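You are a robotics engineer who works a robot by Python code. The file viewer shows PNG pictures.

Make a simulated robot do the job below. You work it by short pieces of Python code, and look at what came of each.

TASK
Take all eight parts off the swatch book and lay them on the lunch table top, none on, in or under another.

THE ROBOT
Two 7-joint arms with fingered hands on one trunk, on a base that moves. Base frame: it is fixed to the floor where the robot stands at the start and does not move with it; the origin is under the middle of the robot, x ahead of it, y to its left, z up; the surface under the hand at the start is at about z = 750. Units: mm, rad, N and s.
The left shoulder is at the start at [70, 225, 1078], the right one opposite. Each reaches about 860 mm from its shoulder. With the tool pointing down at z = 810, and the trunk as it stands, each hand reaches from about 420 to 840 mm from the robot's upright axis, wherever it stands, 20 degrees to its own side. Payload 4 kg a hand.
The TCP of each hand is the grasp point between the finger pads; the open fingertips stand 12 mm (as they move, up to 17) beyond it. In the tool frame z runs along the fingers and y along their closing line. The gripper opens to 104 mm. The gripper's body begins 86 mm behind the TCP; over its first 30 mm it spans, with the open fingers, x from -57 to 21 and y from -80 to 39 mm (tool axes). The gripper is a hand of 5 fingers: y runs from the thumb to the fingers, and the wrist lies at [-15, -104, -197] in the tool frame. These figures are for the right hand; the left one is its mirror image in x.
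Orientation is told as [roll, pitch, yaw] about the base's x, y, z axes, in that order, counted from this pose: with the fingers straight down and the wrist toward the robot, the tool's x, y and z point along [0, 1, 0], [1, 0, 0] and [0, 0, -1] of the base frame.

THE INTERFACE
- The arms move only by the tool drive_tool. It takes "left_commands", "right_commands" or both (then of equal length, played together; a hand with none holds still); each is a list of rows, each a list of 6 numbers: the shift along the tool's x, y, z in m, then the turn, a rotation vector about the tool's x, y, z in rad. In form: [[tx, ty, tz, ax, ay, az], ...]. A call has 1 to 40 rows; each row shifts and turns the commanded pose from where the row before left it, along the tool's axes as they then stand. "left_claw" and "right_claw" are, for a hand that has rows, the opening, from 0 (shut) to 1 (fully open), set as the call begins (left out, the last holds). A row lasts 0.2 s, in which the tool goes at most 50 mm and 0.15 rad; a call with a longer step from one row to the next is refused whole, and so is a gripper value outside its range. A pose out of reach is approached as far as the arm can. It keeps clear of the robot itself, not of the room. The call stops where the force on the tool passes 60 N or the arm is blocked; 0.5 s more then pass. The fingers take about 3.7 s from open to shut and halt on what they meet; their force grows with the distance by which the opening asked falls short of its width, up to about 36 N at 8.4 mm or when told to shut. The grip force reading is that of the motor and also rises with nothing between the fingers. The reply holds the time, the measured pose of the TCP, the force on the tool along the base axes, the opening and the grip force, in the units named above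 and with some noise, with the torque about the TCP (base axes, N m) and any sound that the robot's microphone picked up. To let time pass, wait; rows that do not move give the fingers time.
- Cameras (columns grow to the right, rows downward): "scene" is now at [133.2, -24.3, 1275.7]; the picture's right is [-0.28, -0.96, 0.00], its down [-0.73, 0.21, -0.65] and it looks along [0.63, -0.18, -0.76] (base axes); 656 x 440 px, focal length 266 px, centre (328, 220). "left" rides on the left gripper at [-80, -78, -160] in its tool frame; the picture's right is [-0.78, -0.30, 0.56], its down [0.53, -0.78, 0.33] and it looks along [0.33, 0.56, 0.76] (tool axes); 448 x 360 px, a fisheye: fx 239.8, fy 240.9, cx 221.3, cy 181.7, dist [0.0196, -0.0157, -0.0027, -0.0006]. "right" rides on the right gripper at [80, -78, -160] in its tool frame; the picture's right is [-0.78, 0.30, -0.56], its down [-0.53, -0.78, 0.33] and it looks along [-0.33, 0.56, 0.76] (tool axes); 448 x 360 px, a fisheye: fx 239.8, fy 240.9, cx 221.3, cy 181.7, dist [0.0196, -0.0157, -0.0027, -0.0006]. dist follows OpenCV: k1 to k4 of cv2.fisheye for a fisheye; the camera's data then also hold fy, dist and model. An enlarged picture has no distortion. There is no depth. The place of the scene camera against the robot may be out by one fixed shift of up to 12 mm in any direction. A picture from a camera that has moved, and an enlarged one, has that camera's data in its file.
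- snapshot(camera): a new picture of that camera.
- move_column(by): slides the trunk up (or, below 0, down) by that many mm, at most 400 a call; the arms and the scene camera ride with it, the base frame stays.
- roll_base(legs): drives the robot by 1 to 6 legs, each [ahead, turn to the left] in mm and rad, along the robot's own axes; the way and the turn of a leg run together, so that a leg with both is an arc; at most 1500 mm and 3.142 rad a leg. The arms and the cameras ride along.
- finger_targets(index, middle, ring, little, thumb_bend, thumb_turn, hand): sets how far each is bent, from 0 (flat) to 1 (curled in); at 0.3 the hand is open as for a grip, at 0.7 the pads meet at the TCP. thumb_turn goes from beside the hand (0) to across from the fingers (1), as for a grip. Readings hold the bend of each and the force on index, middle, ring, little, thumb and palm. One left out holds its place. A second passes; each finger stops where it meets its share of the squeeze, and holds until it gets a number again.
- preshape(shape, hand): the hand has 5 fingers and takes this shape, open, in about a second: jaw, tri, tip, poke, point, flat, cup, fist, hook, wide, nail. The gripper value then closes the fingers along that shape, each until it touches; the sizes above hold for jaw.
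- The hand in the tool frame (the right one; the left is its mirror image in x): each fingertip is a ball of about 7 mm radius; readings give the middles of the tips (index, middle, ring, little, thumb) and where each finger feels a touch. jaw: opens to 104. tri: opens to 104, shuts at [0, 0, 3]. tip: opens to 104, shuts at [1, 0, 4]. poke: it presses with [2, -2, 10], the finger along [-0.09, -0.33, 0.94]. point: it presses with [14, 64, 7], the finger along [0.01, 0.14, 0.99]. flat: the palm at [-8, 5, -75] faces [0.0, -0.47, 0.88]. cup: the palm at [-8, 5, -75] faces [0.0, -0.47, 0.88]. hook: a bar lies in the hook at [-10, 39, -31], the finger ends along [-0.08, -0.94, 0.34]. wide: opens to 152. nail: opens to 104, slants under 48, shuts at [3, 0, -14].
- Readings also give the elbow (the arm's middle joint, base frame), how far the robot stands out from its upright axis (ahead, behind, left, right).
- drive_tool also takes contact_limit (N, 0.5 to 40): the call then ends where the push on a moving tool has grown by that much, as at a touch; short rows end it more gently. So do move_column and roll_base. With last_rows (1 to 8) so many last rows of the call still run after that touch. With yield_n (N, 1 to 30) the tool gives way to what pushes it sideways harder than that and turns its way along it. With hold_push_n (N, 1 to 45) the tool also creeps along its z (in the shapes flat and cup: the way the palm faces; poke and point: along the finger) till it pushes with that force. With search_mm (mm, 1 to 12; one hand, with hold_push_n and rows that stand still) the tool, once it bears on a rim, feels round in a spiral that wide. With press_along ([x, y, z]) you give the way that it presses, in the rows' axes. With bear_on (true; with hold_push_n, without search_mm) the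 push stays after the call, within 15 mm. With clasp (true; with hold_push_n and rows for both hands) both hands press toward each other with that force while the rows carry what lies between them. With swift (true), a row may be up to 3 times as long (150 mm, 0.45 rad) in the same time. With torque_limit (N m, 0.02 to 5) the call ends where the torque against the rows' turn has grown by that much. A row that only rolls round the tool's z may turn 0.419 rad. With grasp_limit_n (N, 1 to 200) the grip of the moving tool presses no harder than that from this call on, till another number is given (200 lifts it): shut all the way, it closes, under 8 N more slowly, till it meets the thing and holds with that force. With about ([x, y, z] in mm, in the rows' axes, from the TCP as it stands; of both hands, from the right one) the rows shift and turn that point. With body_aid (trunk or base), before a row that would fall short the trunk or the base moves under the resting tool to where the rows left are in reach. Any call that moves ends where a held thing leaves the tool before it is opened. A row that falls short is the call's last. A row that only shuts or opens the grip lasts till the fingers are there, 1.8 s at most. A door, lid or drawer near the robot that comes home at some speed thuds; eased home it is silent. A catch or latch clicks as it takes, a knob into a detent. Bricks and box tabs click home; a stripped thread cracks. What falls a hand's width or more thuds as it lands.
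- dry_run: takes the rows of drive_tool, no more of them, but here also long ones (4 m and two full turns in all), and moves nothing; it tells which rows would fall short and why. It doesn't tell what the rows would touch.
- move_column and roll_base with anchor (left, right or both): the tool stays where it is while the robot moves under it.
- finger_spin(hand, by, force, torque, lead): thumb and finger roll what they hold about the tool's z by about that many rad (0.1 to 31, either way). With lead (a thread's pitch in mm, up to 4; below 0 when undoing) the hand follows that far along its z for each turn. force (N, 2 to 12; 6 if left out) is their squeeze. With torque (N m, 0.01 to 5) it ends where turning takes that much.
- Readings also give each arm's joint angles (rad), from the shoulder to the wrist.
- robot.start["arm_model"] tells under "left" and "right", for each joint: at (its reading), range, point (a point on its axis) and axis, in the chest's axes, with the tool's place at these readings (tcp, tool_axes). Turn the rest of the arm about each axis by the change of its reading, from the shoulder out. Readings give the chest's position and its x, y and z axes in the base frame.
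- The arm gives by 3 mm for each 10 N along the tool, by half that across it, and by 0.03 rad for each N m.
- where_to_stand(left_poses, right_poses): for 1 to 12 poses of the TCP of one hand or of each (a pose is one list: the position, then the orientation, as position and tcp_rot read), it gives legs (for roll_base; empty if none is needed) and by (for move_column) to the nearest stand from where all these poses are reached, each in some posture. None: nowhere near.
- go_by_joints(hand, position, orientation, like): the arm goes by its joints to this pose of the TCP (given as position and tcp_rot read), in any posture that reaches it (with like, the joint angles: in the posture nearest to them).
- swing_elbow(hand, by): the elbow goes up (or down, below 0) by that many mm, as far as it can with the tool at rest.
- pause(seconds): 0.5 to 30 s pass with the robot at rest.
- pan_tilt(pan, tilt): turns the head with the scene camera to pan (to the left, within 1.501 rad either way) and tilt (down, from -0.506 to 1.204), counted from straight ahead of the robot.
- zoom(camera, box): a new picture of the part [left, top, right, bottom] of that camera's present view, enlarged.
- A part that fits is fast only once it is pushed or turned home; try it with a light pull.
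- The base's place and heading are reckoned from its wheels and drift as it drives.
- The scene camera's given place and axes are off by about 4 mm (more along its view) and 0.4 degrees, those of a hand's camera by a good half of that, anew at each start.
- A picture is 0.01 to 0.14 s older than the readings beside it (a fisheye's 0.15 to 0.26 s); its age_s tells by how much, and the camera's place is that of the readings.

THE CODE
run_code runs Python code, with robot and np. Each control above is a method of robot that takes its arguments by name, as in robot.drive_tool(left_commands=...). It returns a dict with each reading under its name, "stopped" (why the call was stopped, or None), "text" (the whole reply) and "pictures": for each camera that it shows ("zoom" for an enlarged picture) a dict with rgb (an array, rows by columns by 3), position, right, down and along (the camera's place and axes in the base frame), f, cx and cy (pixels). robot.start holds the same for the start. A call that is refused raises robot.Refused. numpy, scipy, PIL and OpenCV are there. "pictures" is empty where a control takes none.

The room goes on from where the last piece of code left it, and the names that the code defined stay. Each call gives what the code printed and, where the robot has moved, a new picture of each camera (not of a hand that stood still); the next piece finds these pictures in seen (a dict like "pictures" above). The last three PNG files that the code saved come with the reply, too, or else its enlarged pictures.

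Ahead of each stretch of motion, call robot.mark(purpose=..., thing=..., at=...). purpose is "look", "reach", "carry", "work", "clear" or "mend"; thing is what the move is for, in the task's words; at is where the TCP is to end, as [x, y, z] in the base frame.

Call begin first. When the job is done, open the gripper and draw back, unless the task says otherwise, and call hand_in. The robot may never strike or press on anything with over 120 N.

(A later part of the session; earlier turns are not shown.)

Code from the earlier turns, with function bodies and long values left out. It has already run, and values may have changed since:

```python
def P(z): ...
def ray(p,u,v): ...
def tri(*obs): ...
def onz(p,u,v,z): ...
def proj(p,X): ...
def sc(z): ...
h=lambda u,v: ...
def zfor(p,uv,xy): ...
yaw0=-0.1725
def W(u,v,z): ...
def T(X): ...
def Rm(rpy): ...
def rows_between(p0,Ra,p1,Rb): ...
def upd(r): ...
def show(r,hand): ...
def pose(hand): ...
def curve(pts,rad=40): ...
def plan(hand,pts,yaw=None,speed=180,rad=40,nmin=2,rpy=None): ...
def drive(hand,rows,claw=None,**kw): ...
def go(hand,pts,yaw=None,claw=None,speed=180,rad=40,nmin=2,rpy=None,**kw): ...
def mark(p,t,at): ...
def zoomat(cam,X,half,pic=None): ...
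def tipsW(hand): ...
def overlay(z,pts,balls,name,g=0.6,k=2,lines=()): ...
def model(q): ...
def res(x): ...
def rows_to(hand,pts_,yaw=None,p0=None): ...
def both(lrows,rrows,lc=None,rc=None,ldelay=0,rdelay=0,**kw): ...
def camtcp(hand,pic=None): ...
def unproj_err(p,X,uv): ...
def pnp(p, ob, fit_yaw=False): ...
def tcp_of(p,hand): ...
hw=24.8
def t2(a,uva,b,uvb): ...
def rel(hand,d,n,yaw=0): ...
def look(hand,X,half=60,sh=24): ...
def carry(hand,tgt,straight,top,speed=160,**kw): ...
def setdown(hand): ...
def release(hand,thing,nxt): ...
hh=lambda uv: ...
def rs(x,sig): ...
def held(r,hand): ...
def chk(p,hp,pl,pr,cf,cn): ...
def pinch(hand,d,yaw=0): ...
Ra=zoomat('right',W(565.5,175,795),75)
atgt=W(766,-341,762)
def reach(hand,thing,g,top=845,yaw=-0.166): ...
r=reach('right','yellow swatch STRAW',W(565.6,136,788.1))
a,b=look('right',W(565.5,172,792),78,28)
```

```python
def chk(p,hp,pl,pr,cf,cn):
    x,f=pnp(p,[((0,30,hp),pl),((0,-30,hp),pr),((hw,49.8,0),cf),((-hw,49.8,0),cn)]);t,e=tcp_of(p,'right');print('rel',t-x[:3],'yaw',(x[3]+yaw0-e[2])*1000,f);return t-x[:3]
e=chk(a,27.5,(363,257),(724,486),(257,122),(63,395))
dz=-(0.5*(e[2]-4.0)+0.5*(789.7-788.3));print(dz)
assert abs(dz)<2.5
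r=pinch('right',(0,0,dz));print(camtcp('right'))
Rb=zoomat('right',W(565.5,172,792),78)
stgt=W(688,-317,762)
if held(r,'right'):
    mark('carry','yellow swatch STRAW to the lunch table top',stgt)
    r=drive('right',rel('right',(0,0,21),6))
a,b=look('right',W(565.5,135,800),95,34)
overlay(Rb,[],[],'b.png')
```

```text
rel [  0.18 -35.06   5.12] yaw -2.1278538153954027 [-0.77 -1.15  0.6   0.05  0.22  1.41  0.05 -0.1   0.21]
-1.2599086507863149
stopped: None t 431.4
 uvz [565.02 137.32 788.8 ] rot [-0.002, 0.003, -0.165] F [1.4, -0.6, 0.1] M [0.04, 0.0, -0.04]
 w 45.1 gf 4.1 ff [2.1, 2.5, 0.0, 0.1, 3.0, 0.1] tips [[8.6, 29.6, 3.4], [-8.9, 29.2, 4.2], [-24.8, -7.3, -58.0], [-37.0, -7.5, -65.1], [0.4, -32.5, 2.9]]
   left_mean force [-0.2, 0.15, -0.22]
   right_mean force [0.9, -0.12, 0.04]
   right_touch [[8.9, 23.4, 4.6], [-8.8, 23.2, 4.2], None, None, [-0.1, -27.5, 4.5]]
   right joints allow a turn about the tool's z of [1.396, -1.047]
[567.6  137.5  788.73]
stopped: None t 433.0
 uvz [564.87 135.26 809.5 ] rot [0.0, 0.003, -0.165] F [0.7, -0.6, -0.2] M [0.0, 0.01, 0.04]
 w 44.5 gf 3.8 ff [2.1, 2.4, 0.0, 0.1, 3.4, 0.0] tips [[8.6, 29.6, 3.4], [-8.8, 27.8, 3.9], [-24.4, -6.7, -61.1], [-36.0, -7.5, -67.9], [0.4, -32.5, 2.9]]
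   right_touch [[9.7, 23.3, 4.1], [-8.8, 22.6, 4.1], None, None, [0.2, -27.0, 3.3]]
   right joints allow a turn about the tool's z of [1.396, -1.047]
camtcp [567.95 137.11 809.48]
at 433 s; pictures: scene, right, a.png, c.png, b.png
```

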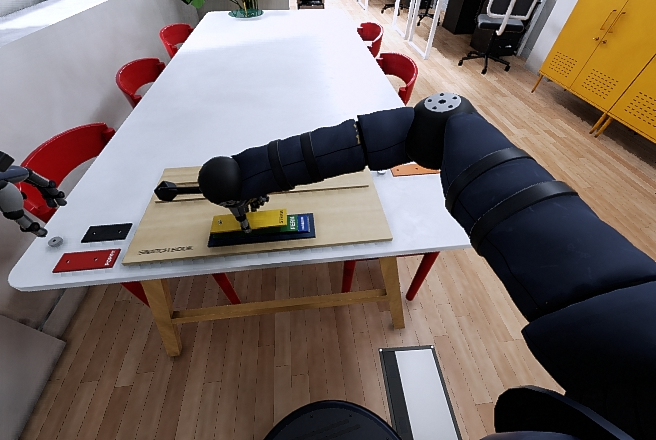

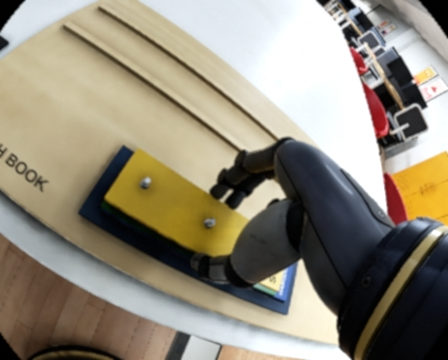

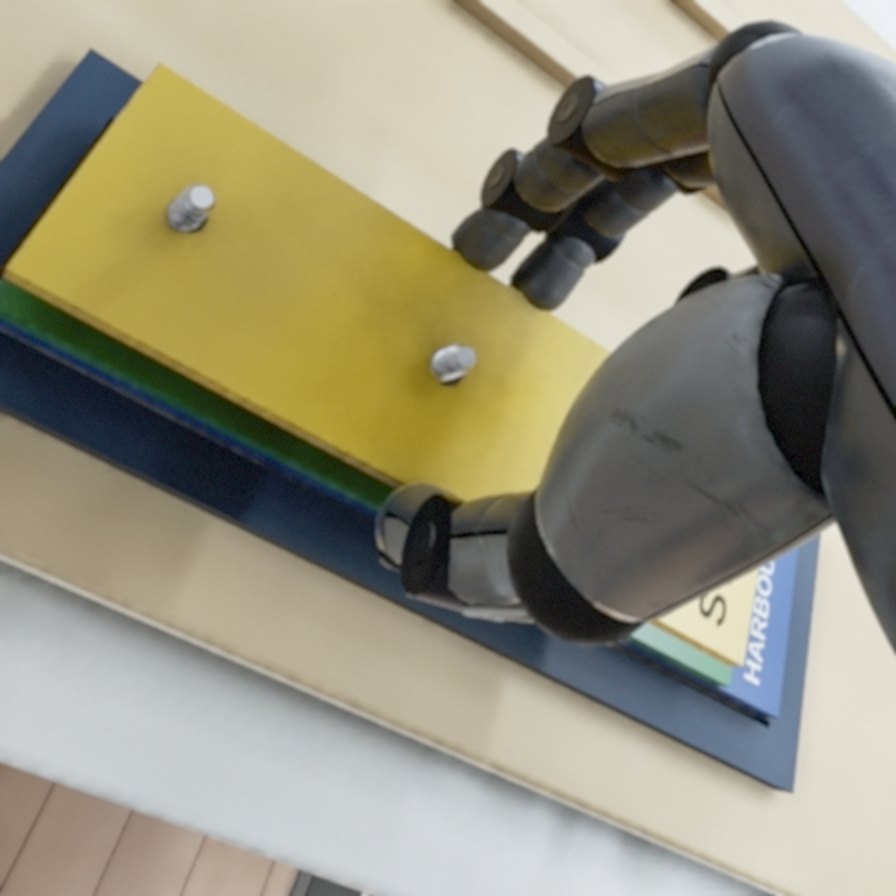

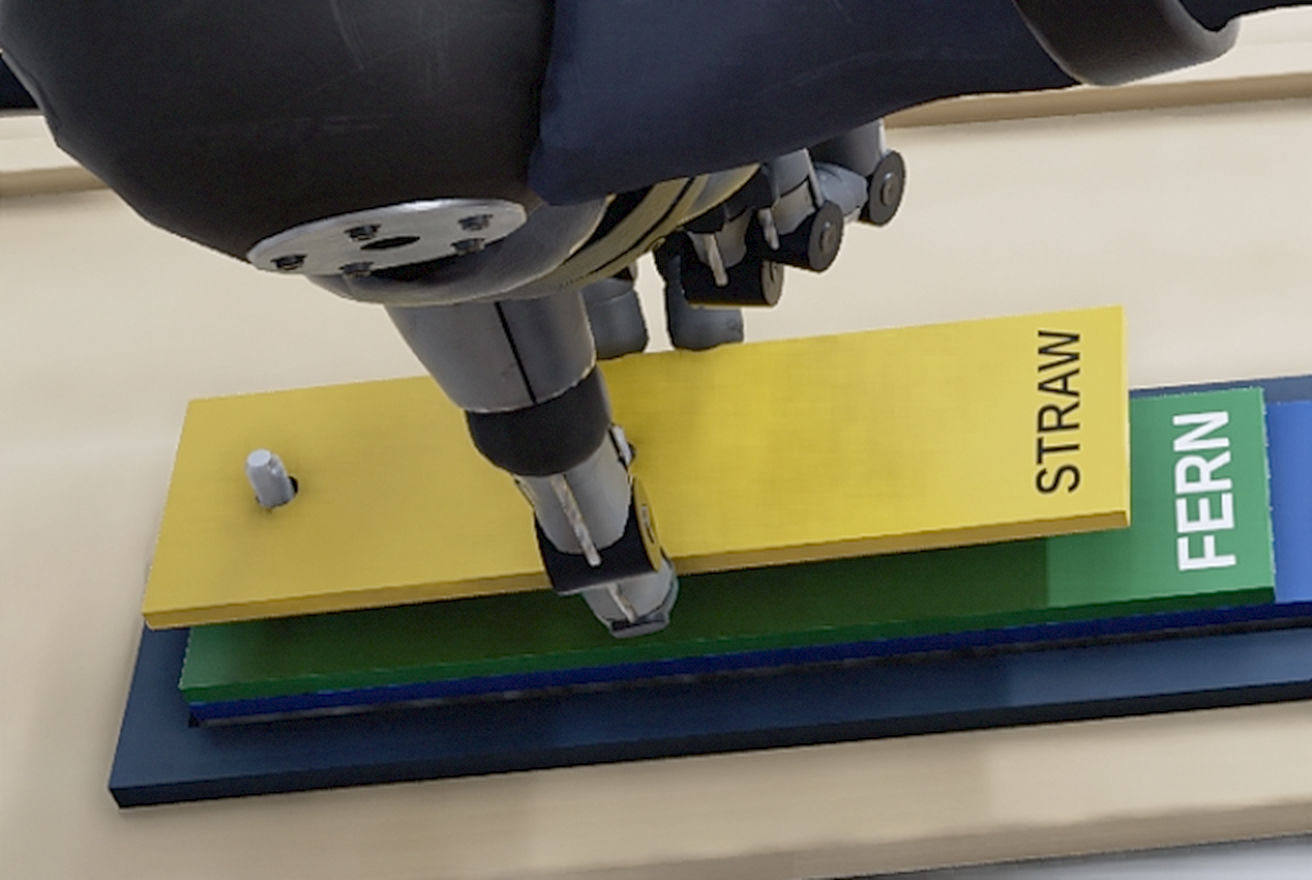

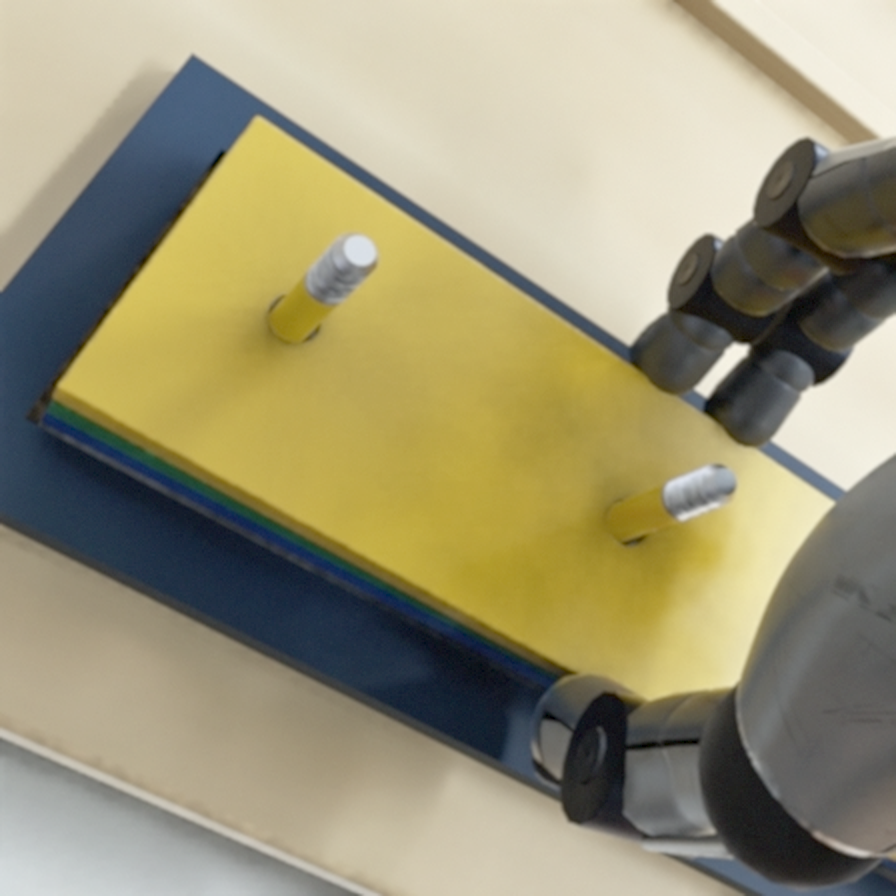

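```python
stgt=W(687,-316,761)
r=carry('right',stgt,20,855)
if held(r,'right'): r=setdown('right')
a,b=look('right',pose('right')[0],125,50)
```

```text
stopped: None t 438.5
 uvz [ 686.9  -315.78  768.4 ] rot [-0.002, 0.001, -0.173] F [0.0, 0.7, 0.1] M [0.0, 0.03, 0.02]
 w 44.9 gf 4.0 ff [1.8, 2.0, 0.1, 0.0, 3.7, 0.0] tips [[9.1, 28.1, 4.1], [-8.8, 27.8, 3.9], [-24.4, -6.7, -61.1], [-36.0, -7.5, -67.9], [0.9, -33.3, 3.1]]
   right_touch [[9.1, 23.5, 3.9], [-9.1, 22.8, 4.0], None, None, [1.1, -27.2, 4.5]]
   right joints allow a turn about the tool's z of [2.094, -0.175]
stopped: stopped in row 7 (right hand): the force on the tool changed by as much as was asked; the commanded pose now lies on the row's line, as far along as the tool got t 440.3
 uvz [ 687.54 -315.37  762.3 ] rot [-0.002, 0.0, -0.173] F [-0.7, -0.4, 0.7] M [0.0, -0.03, -0.02]
 w 44.9 gf 3.6 ff [2.3, 3.2, 0.1, 0.1, 3.9, 0.0] tips [[9.1, 28.1, 4.1], [-8.8, 27.8, 3.9], [-24.4, -6.7, -61.1], [-36.0, -7.5, -67.9], [0.9, -33.3, 3.1]]
   right_touch [[8.6, 24.0, 5.2], [-9.8, 23.5, 7.1], None, None, [1.3, -27.8, 3.5]]
   right joints allow a turn about the tool's z of [2.094, -0.175]
   stopped in row 7 (right hand) the force on the tool changed by as much as was asked; the commanded pose now lies on the row's line, as far along as the tool got
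camtcp [ 689.81 -314.06  761.46]
at 440 s; pictures: scene, right, a.png, c.png
```

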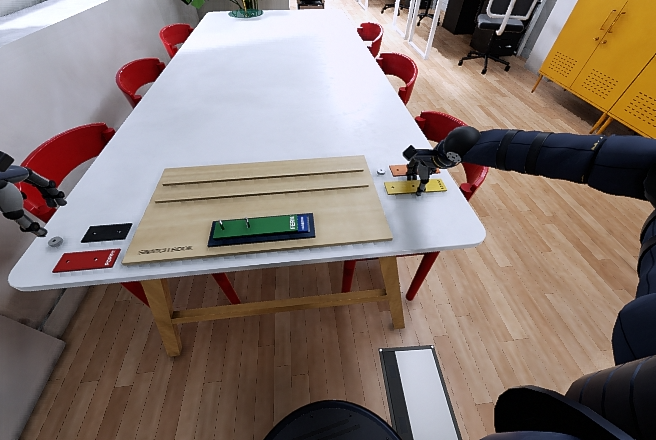

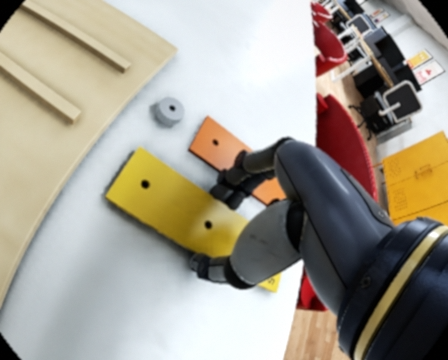

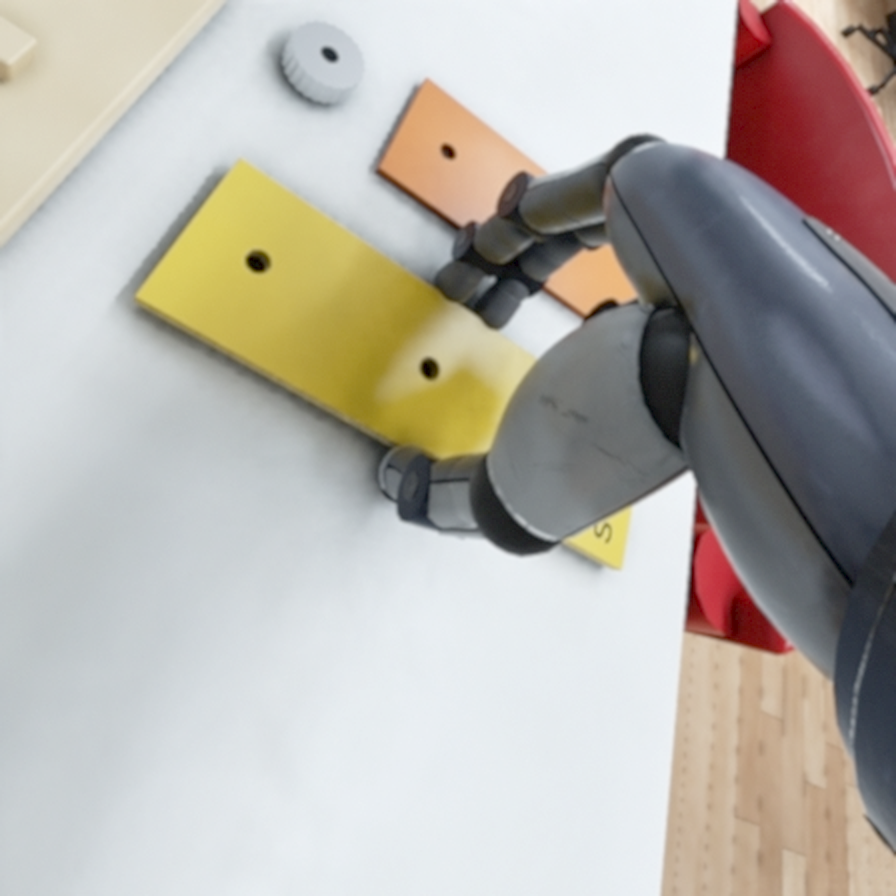

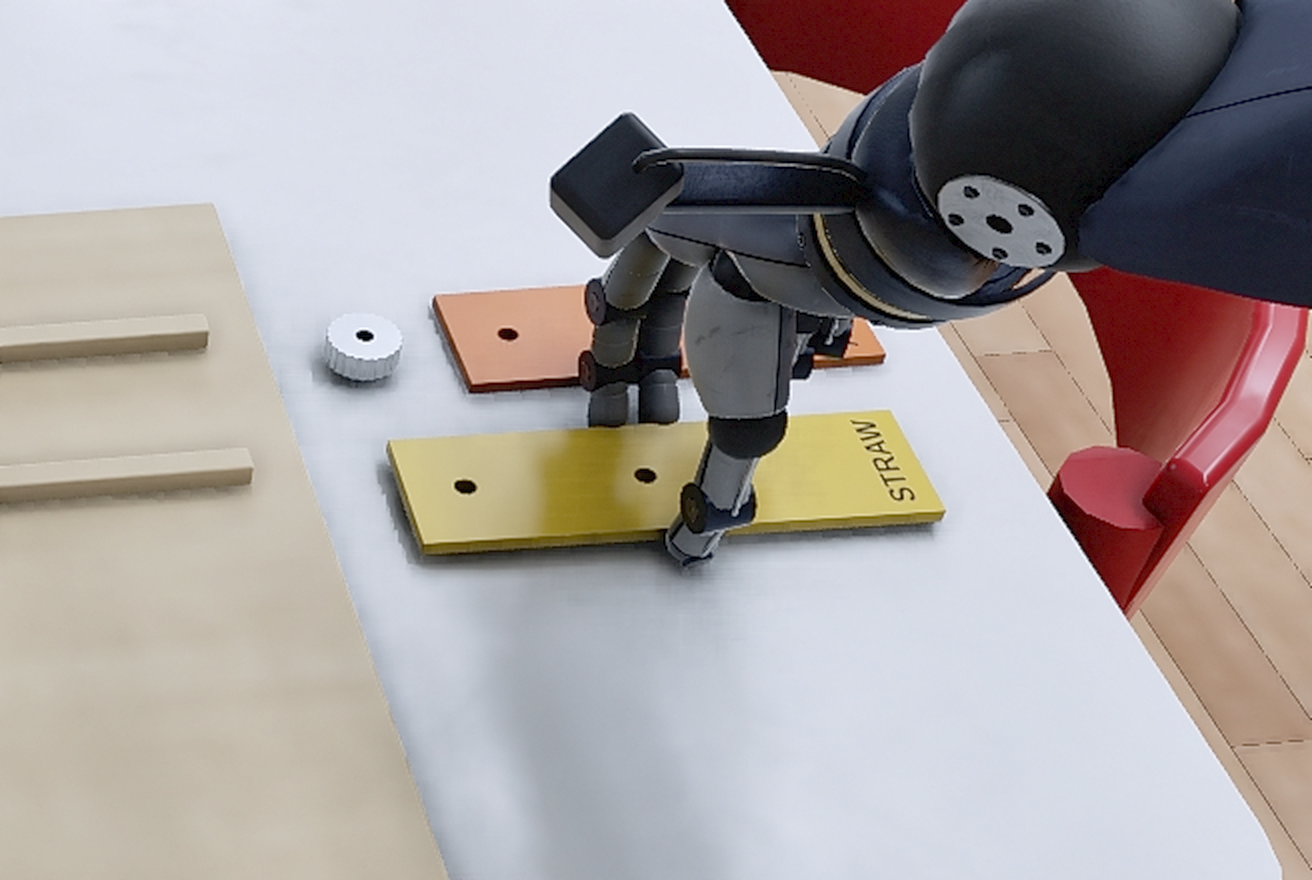

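```python
r=release('right','yellow swatch STRAW',pose('right')[0]+[0,0,60])
r=reach('right','green swatch FERN',W(566.3,125,782.8),top=840,yaw=-0.167)
a,b=look('right',W(565.5,168,790),80,28)
```

```text
stopped: None t 441.8
 uvz [ 687.55 -315.47  762.3 ] rot [-0.002, 0.0, -0.173] F [-0.1, -0.5, 0.6] M [-0.01, 0.0, 0.02]
 w 62.2 gf 0.1 ff [0.0, 0.5, 0.1, 0.0, 0.1, 0.1] tips [[7.9, 37.2, 3.4], [-8.0, 40.8, 4.0], [-24.8, -6.3, -56.5], [-37.4, -8.0, -61.3], [0.5, -39.2, 3.6]]
   left_mean force [-0.05, -0.21, 0.08]
   right_mean force [-0.22, 0.06, 0.64]
   right_touch [None, [-12.9, 39.5, 11.9], None, None, None]
   right joints allow a turn about the tool's z of [2.094, -0.175]
stopped: None t 446.8
 uvz [566.21 126.36 783.1 ] rot [0.004, 0.001, -0.166] F [0.1, -0.2, -0.2] M [0.01, 0.04, -0.02]
 w 63.6 gf 0.1 ff [0.0, 0.0, 0.0, 0.1, 0.0, 0.1] tips [[8.8, 39.2, 4.4], [-9.2, 38.3, 3.3], [-25.1, -7.5, -56.3], [-37.4, -8.0, -61.3], [0.6, -40.2, 3.2]]
   right joints allow a turn about the tool's z of [1.571, -1.047]
camtcp [567.77 126.19 783.29]
at 447 s; pictures: scene, right, a.png, c.png
```

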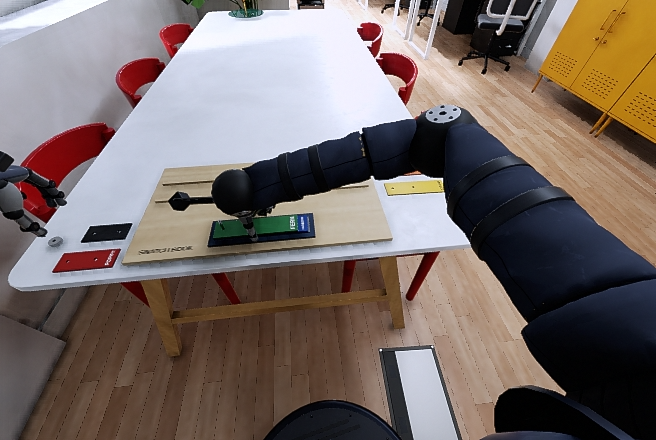

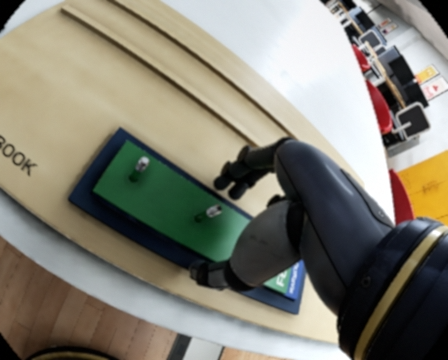

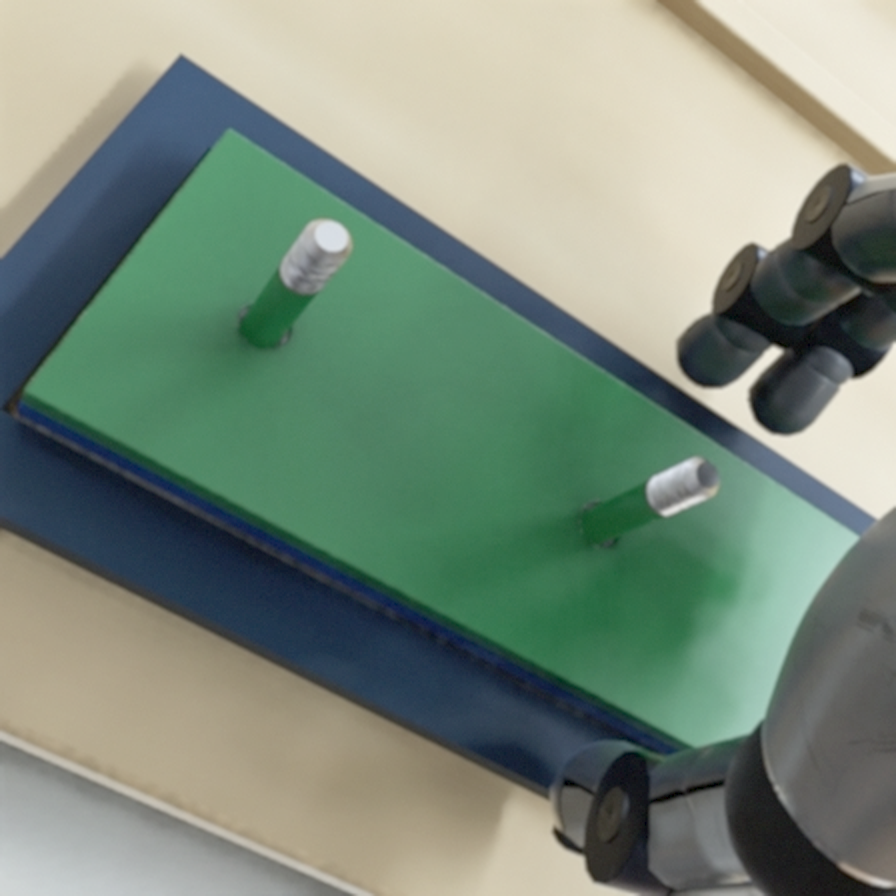

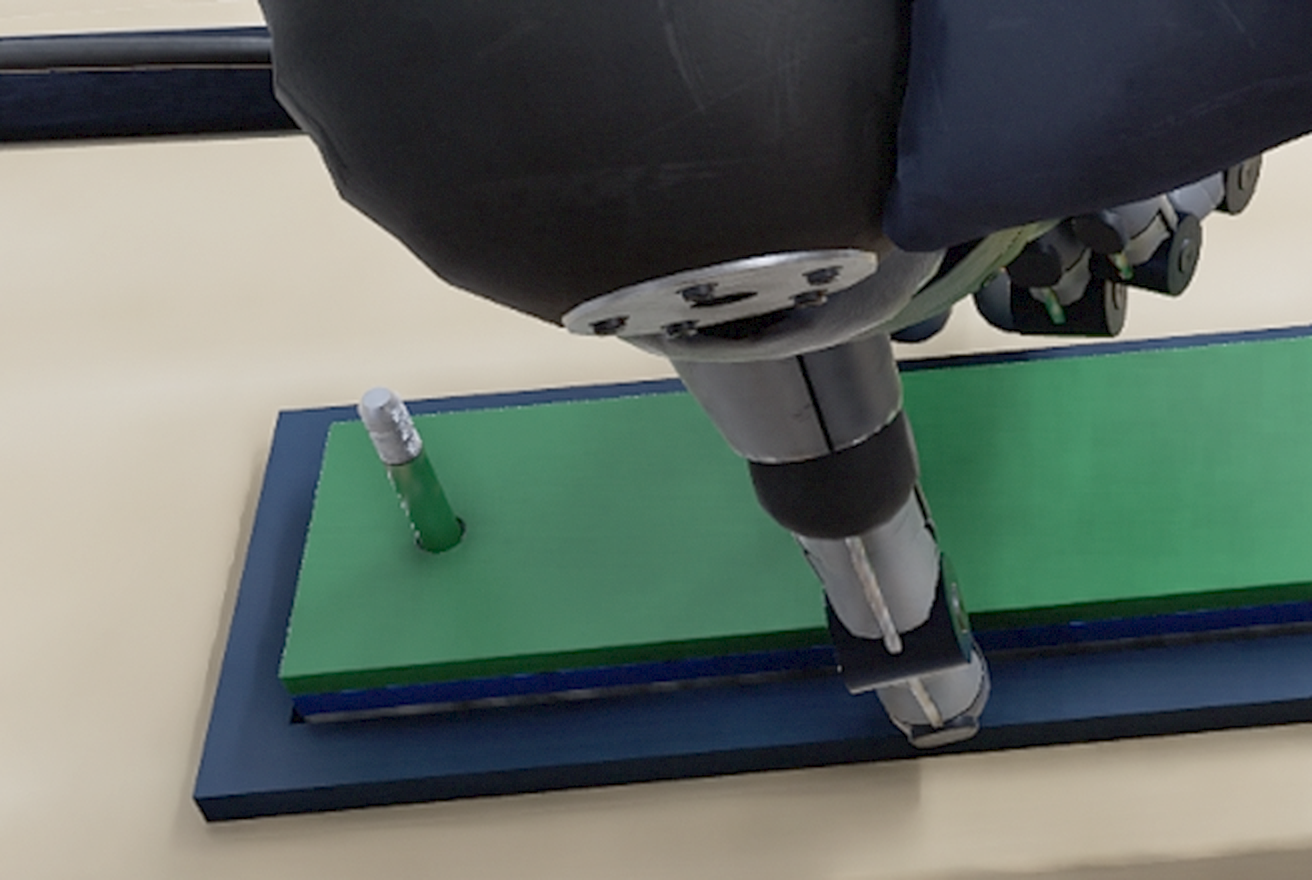

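```python
e=chk(a,32.5,(331,238),(707,474),(230,127),(24,389))
dz=-(0.5*(e[2]-3.8)+0.5*(783.2-783.1));print(dz)
assert abs(dz)<2.5
r=pinch('right',(0,0,dz if abs(dz)>0.3 else 0));print(camtcp('right'))
ftgt=W(608,-315,761)
if held(r,'right'):
    mark('carry','green swatch FERN to the lunch table top',ftgt)
    r=drive('right',rel('right',(0,0,25),8),contact_limit=3)
a,b=look('right',W(565.5,130,800),105,38)
```

```text
rel [  1.18 -45.48   5.22] yaw -3.856756947164391 [-0.22 -1.71  0.05  0.5  -0.21  1.09  0.35  0.39  0.17]
-0.7595521878001024
stopped: None t 448.9
 uvz [565.52 125.13 783.9 ] rot [0.004, 0.001, -0.164] F [0.2, 0.3, -0.1] M [-0.01, 0.01, 0.02]
 w 45.6 gf 4.2 ff [2.0, 2.2, 0.0, 0.0, 4.0, 0.0] tips [[9.0, 28.9, 4.4], [-8.2, 28.9, 3.9], [-25.5, -5.8, -61.8], [-37.4, -7.2, -66.8], [0.2, -33.5, 2.6]]
   left_mean force [0.32, -0.02, -0.01]
   right_mean force [0.01, 0.12, 0.1]
   right_touch [[8.4, 23.0, 3.2], [-8.9, 23.0, 3.6], None, None, [-0.2, -27.0, 4.5]]
   right joints allow a turn about the tool's z of [1.571, -1.047]
[567.75 126.53 783.9 ]
stopped: None t 450.9
 uvz [566.94 123.95 808.3 ] rot [0.004, 0.001, -0.166] F [0.1, 0.0, 0.0] M [-0.01, 0.01, -0.02]
 w 45.4 gf 3.2 ff [2.0, 2.0, 0.0, 0.0, 3.6, 0.0] tips [[9.0, 28.9, 4.4], [-8.2, 28.9, 3.9], [-25.5, -5.8, -61.8], [-36.8, -6.7, -68.9], [0.2, -33.5, 2.6]]
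   right_touch [[9.3, 22.6, 4.3], [-8.9, 22.9, 4.7], None, None, [-0.7, -27.5, 4.9]]
   right joints allow a turn about the tool's z of [1.571, -1.047]
camtcp [567.95 124.04 809.19]
at 451 s; pictures: scene, right, a.png, c.png
```

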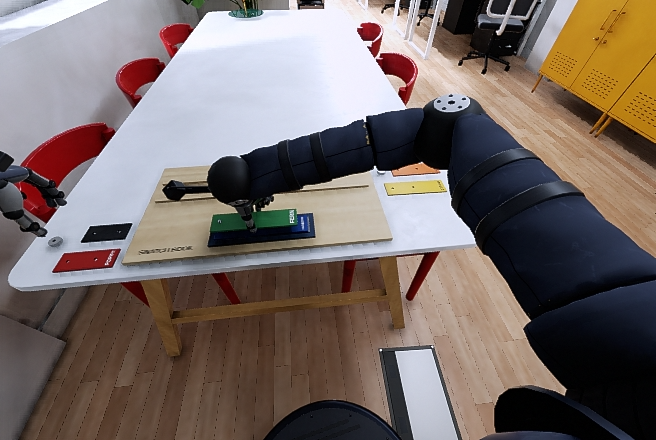

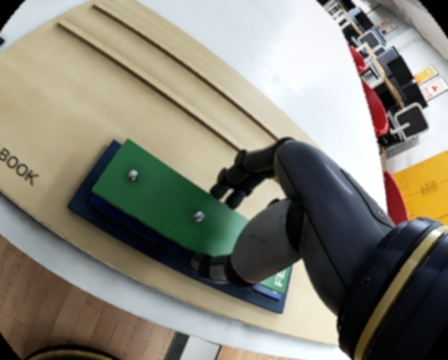

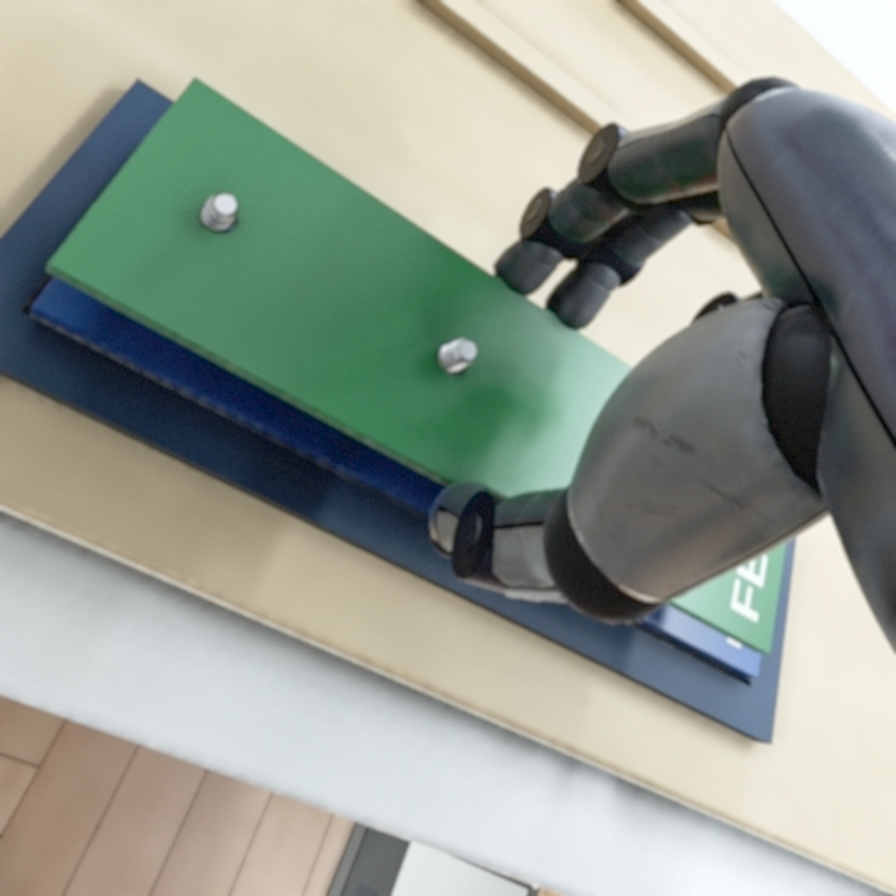

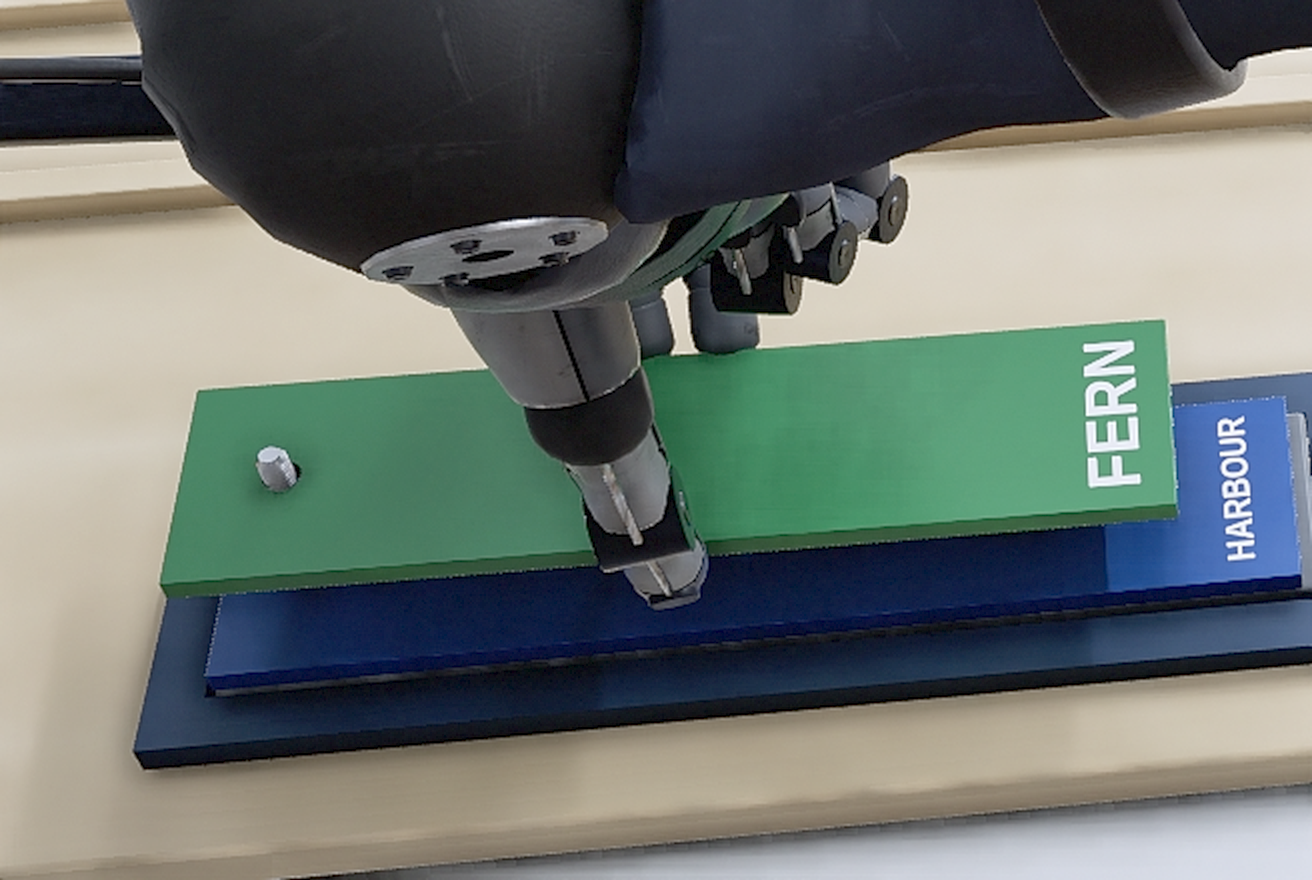

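```python
ftgt=W(608,-315,761)
r=carry('right',ftgt,20,855)
if held(r,'right'): r=setdown('right')
a,b=look('right',pose('right')[0],140,56)
```

```text
stopped: None t 456.1
 uvz [ 606.6  -315.16  768.8 ] rot [-0.002, 0.002, -0.173] F [-0.4, -0.5, -0.5] M [0.01, 0.04, -0.03]
 w 45.3 gf 3.9 ff [1.8, 1.9, 0.0, 0.0, 3.6, 0.0] tips [[9.0, 28.9, 4.4], [-8.2, 28.9, 3.9], [-25.5, -5.8, -61.8], [-36.8, -6.7, -68.9], [0.2, -33.5, 2.6]]
   right_touch [[8.9, 23.0, 4.1], [-9.4, 23.5, 4.3], None, None, [0.3, -26.9, 5.1]]
   right joints allow a turn about the tool's z of [5.585, -0.349]
stopped: stopped in row 7 (right hand): the force on the tool changed by as much as was asked; the commanded pose now lies on the row's line, as far along as the tool got t 458.1
 uvz [ 606.58 -315.06  762.1 ] rot [-0.002, 0.002, -0.173] F [0.0, -0.3, 0.1] M [-0.02, 0.05, -0.01]
 w 45.3 gf 4.4 ff [1.9, 2.0, 0.0, 0.1, 4.5, 0.0] tips [[9.0, 28.9, 4.4], [-8.2, 28.9, 3.9], [-25.5, -5.8, -61.8], [-36.8, -6.7, -68.9], [0.2, -33.5, 2.6]]
   right_touch [[9.1, 22.9, 3.8], [-8.7, 23.0, 4.8], None, None, [0.7, -28.7, 7.1]]
   right joints allow a turn about the tool's z of [5.585, -0.349]
   stopped in row 7 (right hand) the force on the tool changed by as much as was asked; the commanded pose now lies on the row's line, as far along as the tool got
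camtcp [ 607.63 -314.68  762.44]
at 458 s; pictures: scene, right, a.png, c.png
```

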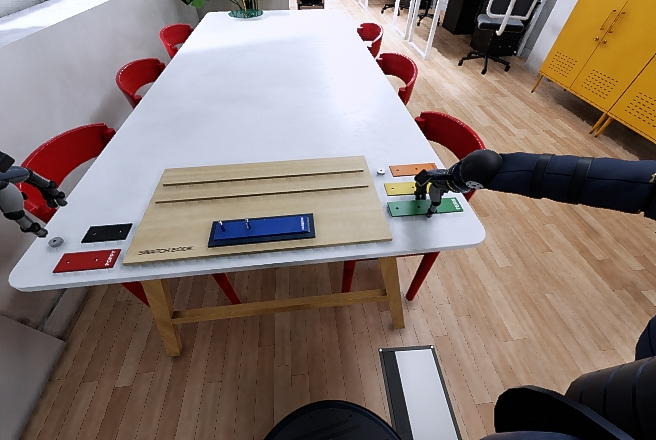

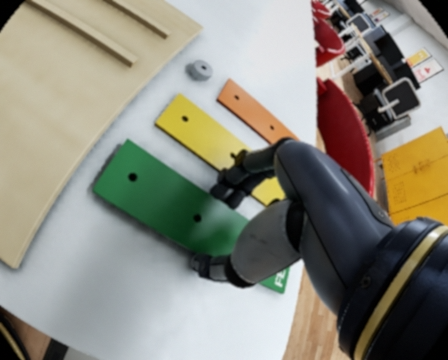

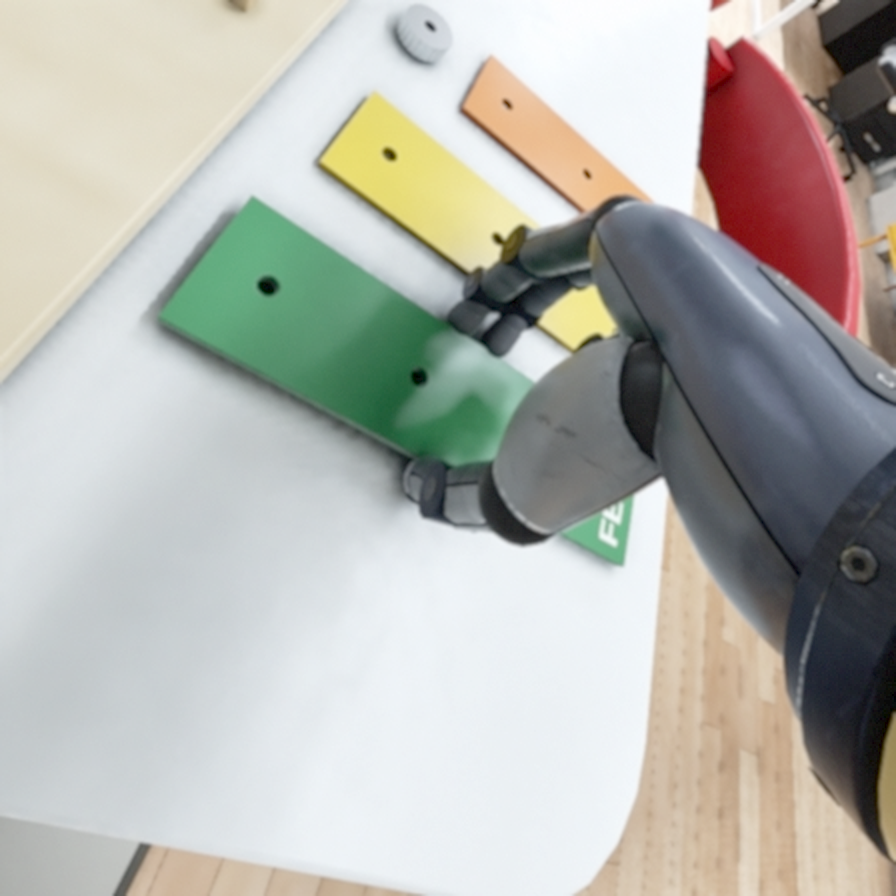

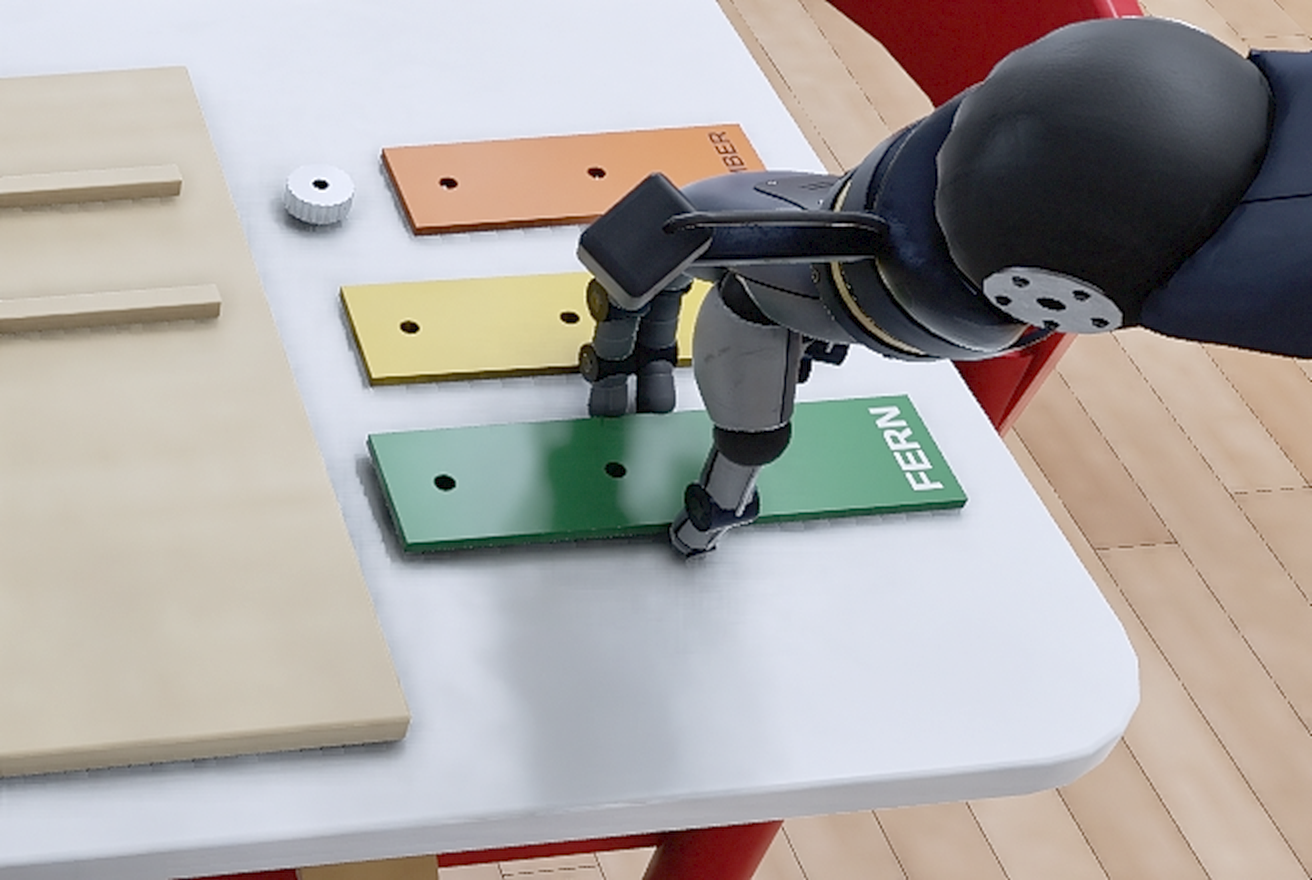

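```python
print('fern',[T(onz(b,*hh(uv),758)) for uv in [(369,435),(405,543),(906,394),(968,500)]],'board',T(onz(b,*hh((410,717)),762)),'edge',[T(onz(b,*hh(uv),750)) for uv in [(1000,435),(1120,620),(1139,661),(1138,700),(1115,735),(1074,758),(800,788)]])
def reach(hand,thing,g,top=845,yaw=-0.166,op=64,tail=1):
    p,R=pose(hand);mark('reach',thing,g)
    pts_=[np.array([p[0],p[1],top-20]),np.array([g[0],g[1],top]),g];rad=[(top-20-p[2]-22,60),(80,top-g[2]-22)]
    rows=plan(hand,pts_,yaw=yaw,rad=rad)+[[0.]*6]*tail
    d=robot.dry_run(**{hand+'_commands':rows});assert 'every row is in reach' in d['text'],d['text']
    return drive(hand,rows,claw=None if op is None else op/104)
mark('clear','green swatch FERN',pose('right')[0]+[0,0,60]);r=drive('right',[[0]*6],claw=58/104)
r=reach('right','blue swatch HARBOUR',W(566.3,112.5,785),top=840,yaw=-0.167,op=None,tail=0)
if r['stopped'] is None:
    r=drive('right',[[0,0,0.001,0,0,0]]*8,contact_limit=2)
a,b=look('right',W(565.5,160,790),88,32)
```

```text
fern [array([ 629.9 , -217.47,  758.  ]), array([ 579.92, -216.37,  758.  ]), array([ 628.35, -409.85,  758.  ]), array([ 577.45, -408.92,  758.  ])] board [ 507.24 -197.09  762.  ] edge [array([ 612.56, -440.2 ,  750.  ]), array([ 528.06, -440.63,  750.  ]), array([ 511.29, -438.31,  750.  ]), array([ 496.52, -430.24,  750.  ]), array([ 484.41, -416.41,  750.  ]), array([ 477.53, -399.65,  750.  ]), array([ 476.27, -311.84,  750.  ])]
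stopped: None t 459.6
 uvz [ 606.58 -315.06  762.  ] rot [-0.002, 0.001, -0.173] F [-0.9, 0.3, -0.2] M [-0.04, 0.02, -0.03]
 w 59.4 gf 0.0 ff [0.1, 0.3, 0.0, 0.0, 0.0, 0.0] tips [[9.2, 36.0, 4.3], [-8.9, 38.0, 3.5], [-24.5, -8.6, -55.6], [-36.7, -6.8, -63.5], [-0.5, -37.4, 2.6]]
   left_mean force [-0.05, 0.01, -0.08]
   right_mean force [-0.18, -0.14, 0.36]
   right joints allow a turn about the tool's z of [5.585, -0.349]
stopped: None t 464.4
 uvz [565.09 115.31 786.6 ] rot [0.005, 0.0, -0.164] F [-0.5, 0.7, -0.8] M [-0.01, -0.03, 0.04]
 w 58.7 gf 0.3 ff [0.0, 0.0, 0.0, 0.1, 0.0, 0.0] tips [[9.2, 36.0, 4.3], [-8.6, 35.7, 4.2], [-24.8, -7.4, -55.9], [-35.7, -7.6, -61.6], [-0.5, -37.4, 2.6]]
   right joints allow a turn about the tool's z of [1.571, -1.047]
stopped: stopped in row 8 (right hand): the force on the tool changed by as much as was asked; the commanded pose now lies on the row's line, as far along as the tool got t 466.6
 uvz [566.4  114.22 780.8 ] rot [0.004, -0.003, -0.166] F [0.3, -0.5, 1.5] M [-0.01, -0.05, -0.04]
 w 58.0 gf 0.0 ff [0.0, 1.9, 0.0, 0.1, 0.0, 0.1] tips [[9.2, 36.0, 4.3], [-7.7, 35.9, 3.1], [-24.8, -7.4, -55.9], [-35.7, -7.6, -61.6], [-0.5, -37.4, 2.6]]
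   right_touch [None, [-13.0, 35.4, 12.0], None, None, None]
   right joints allow a turn about the tool's z of [1.571, -1.047]
   stopped in row 8 (right hand) the force on the tool changed by as much as was asked; the commanded pose now lies on the row's line, as far along as the tool got
camtcp [567.37 114.27 781.1 ]
at 467 s; pictures: scene, right, a.png, c.png
```

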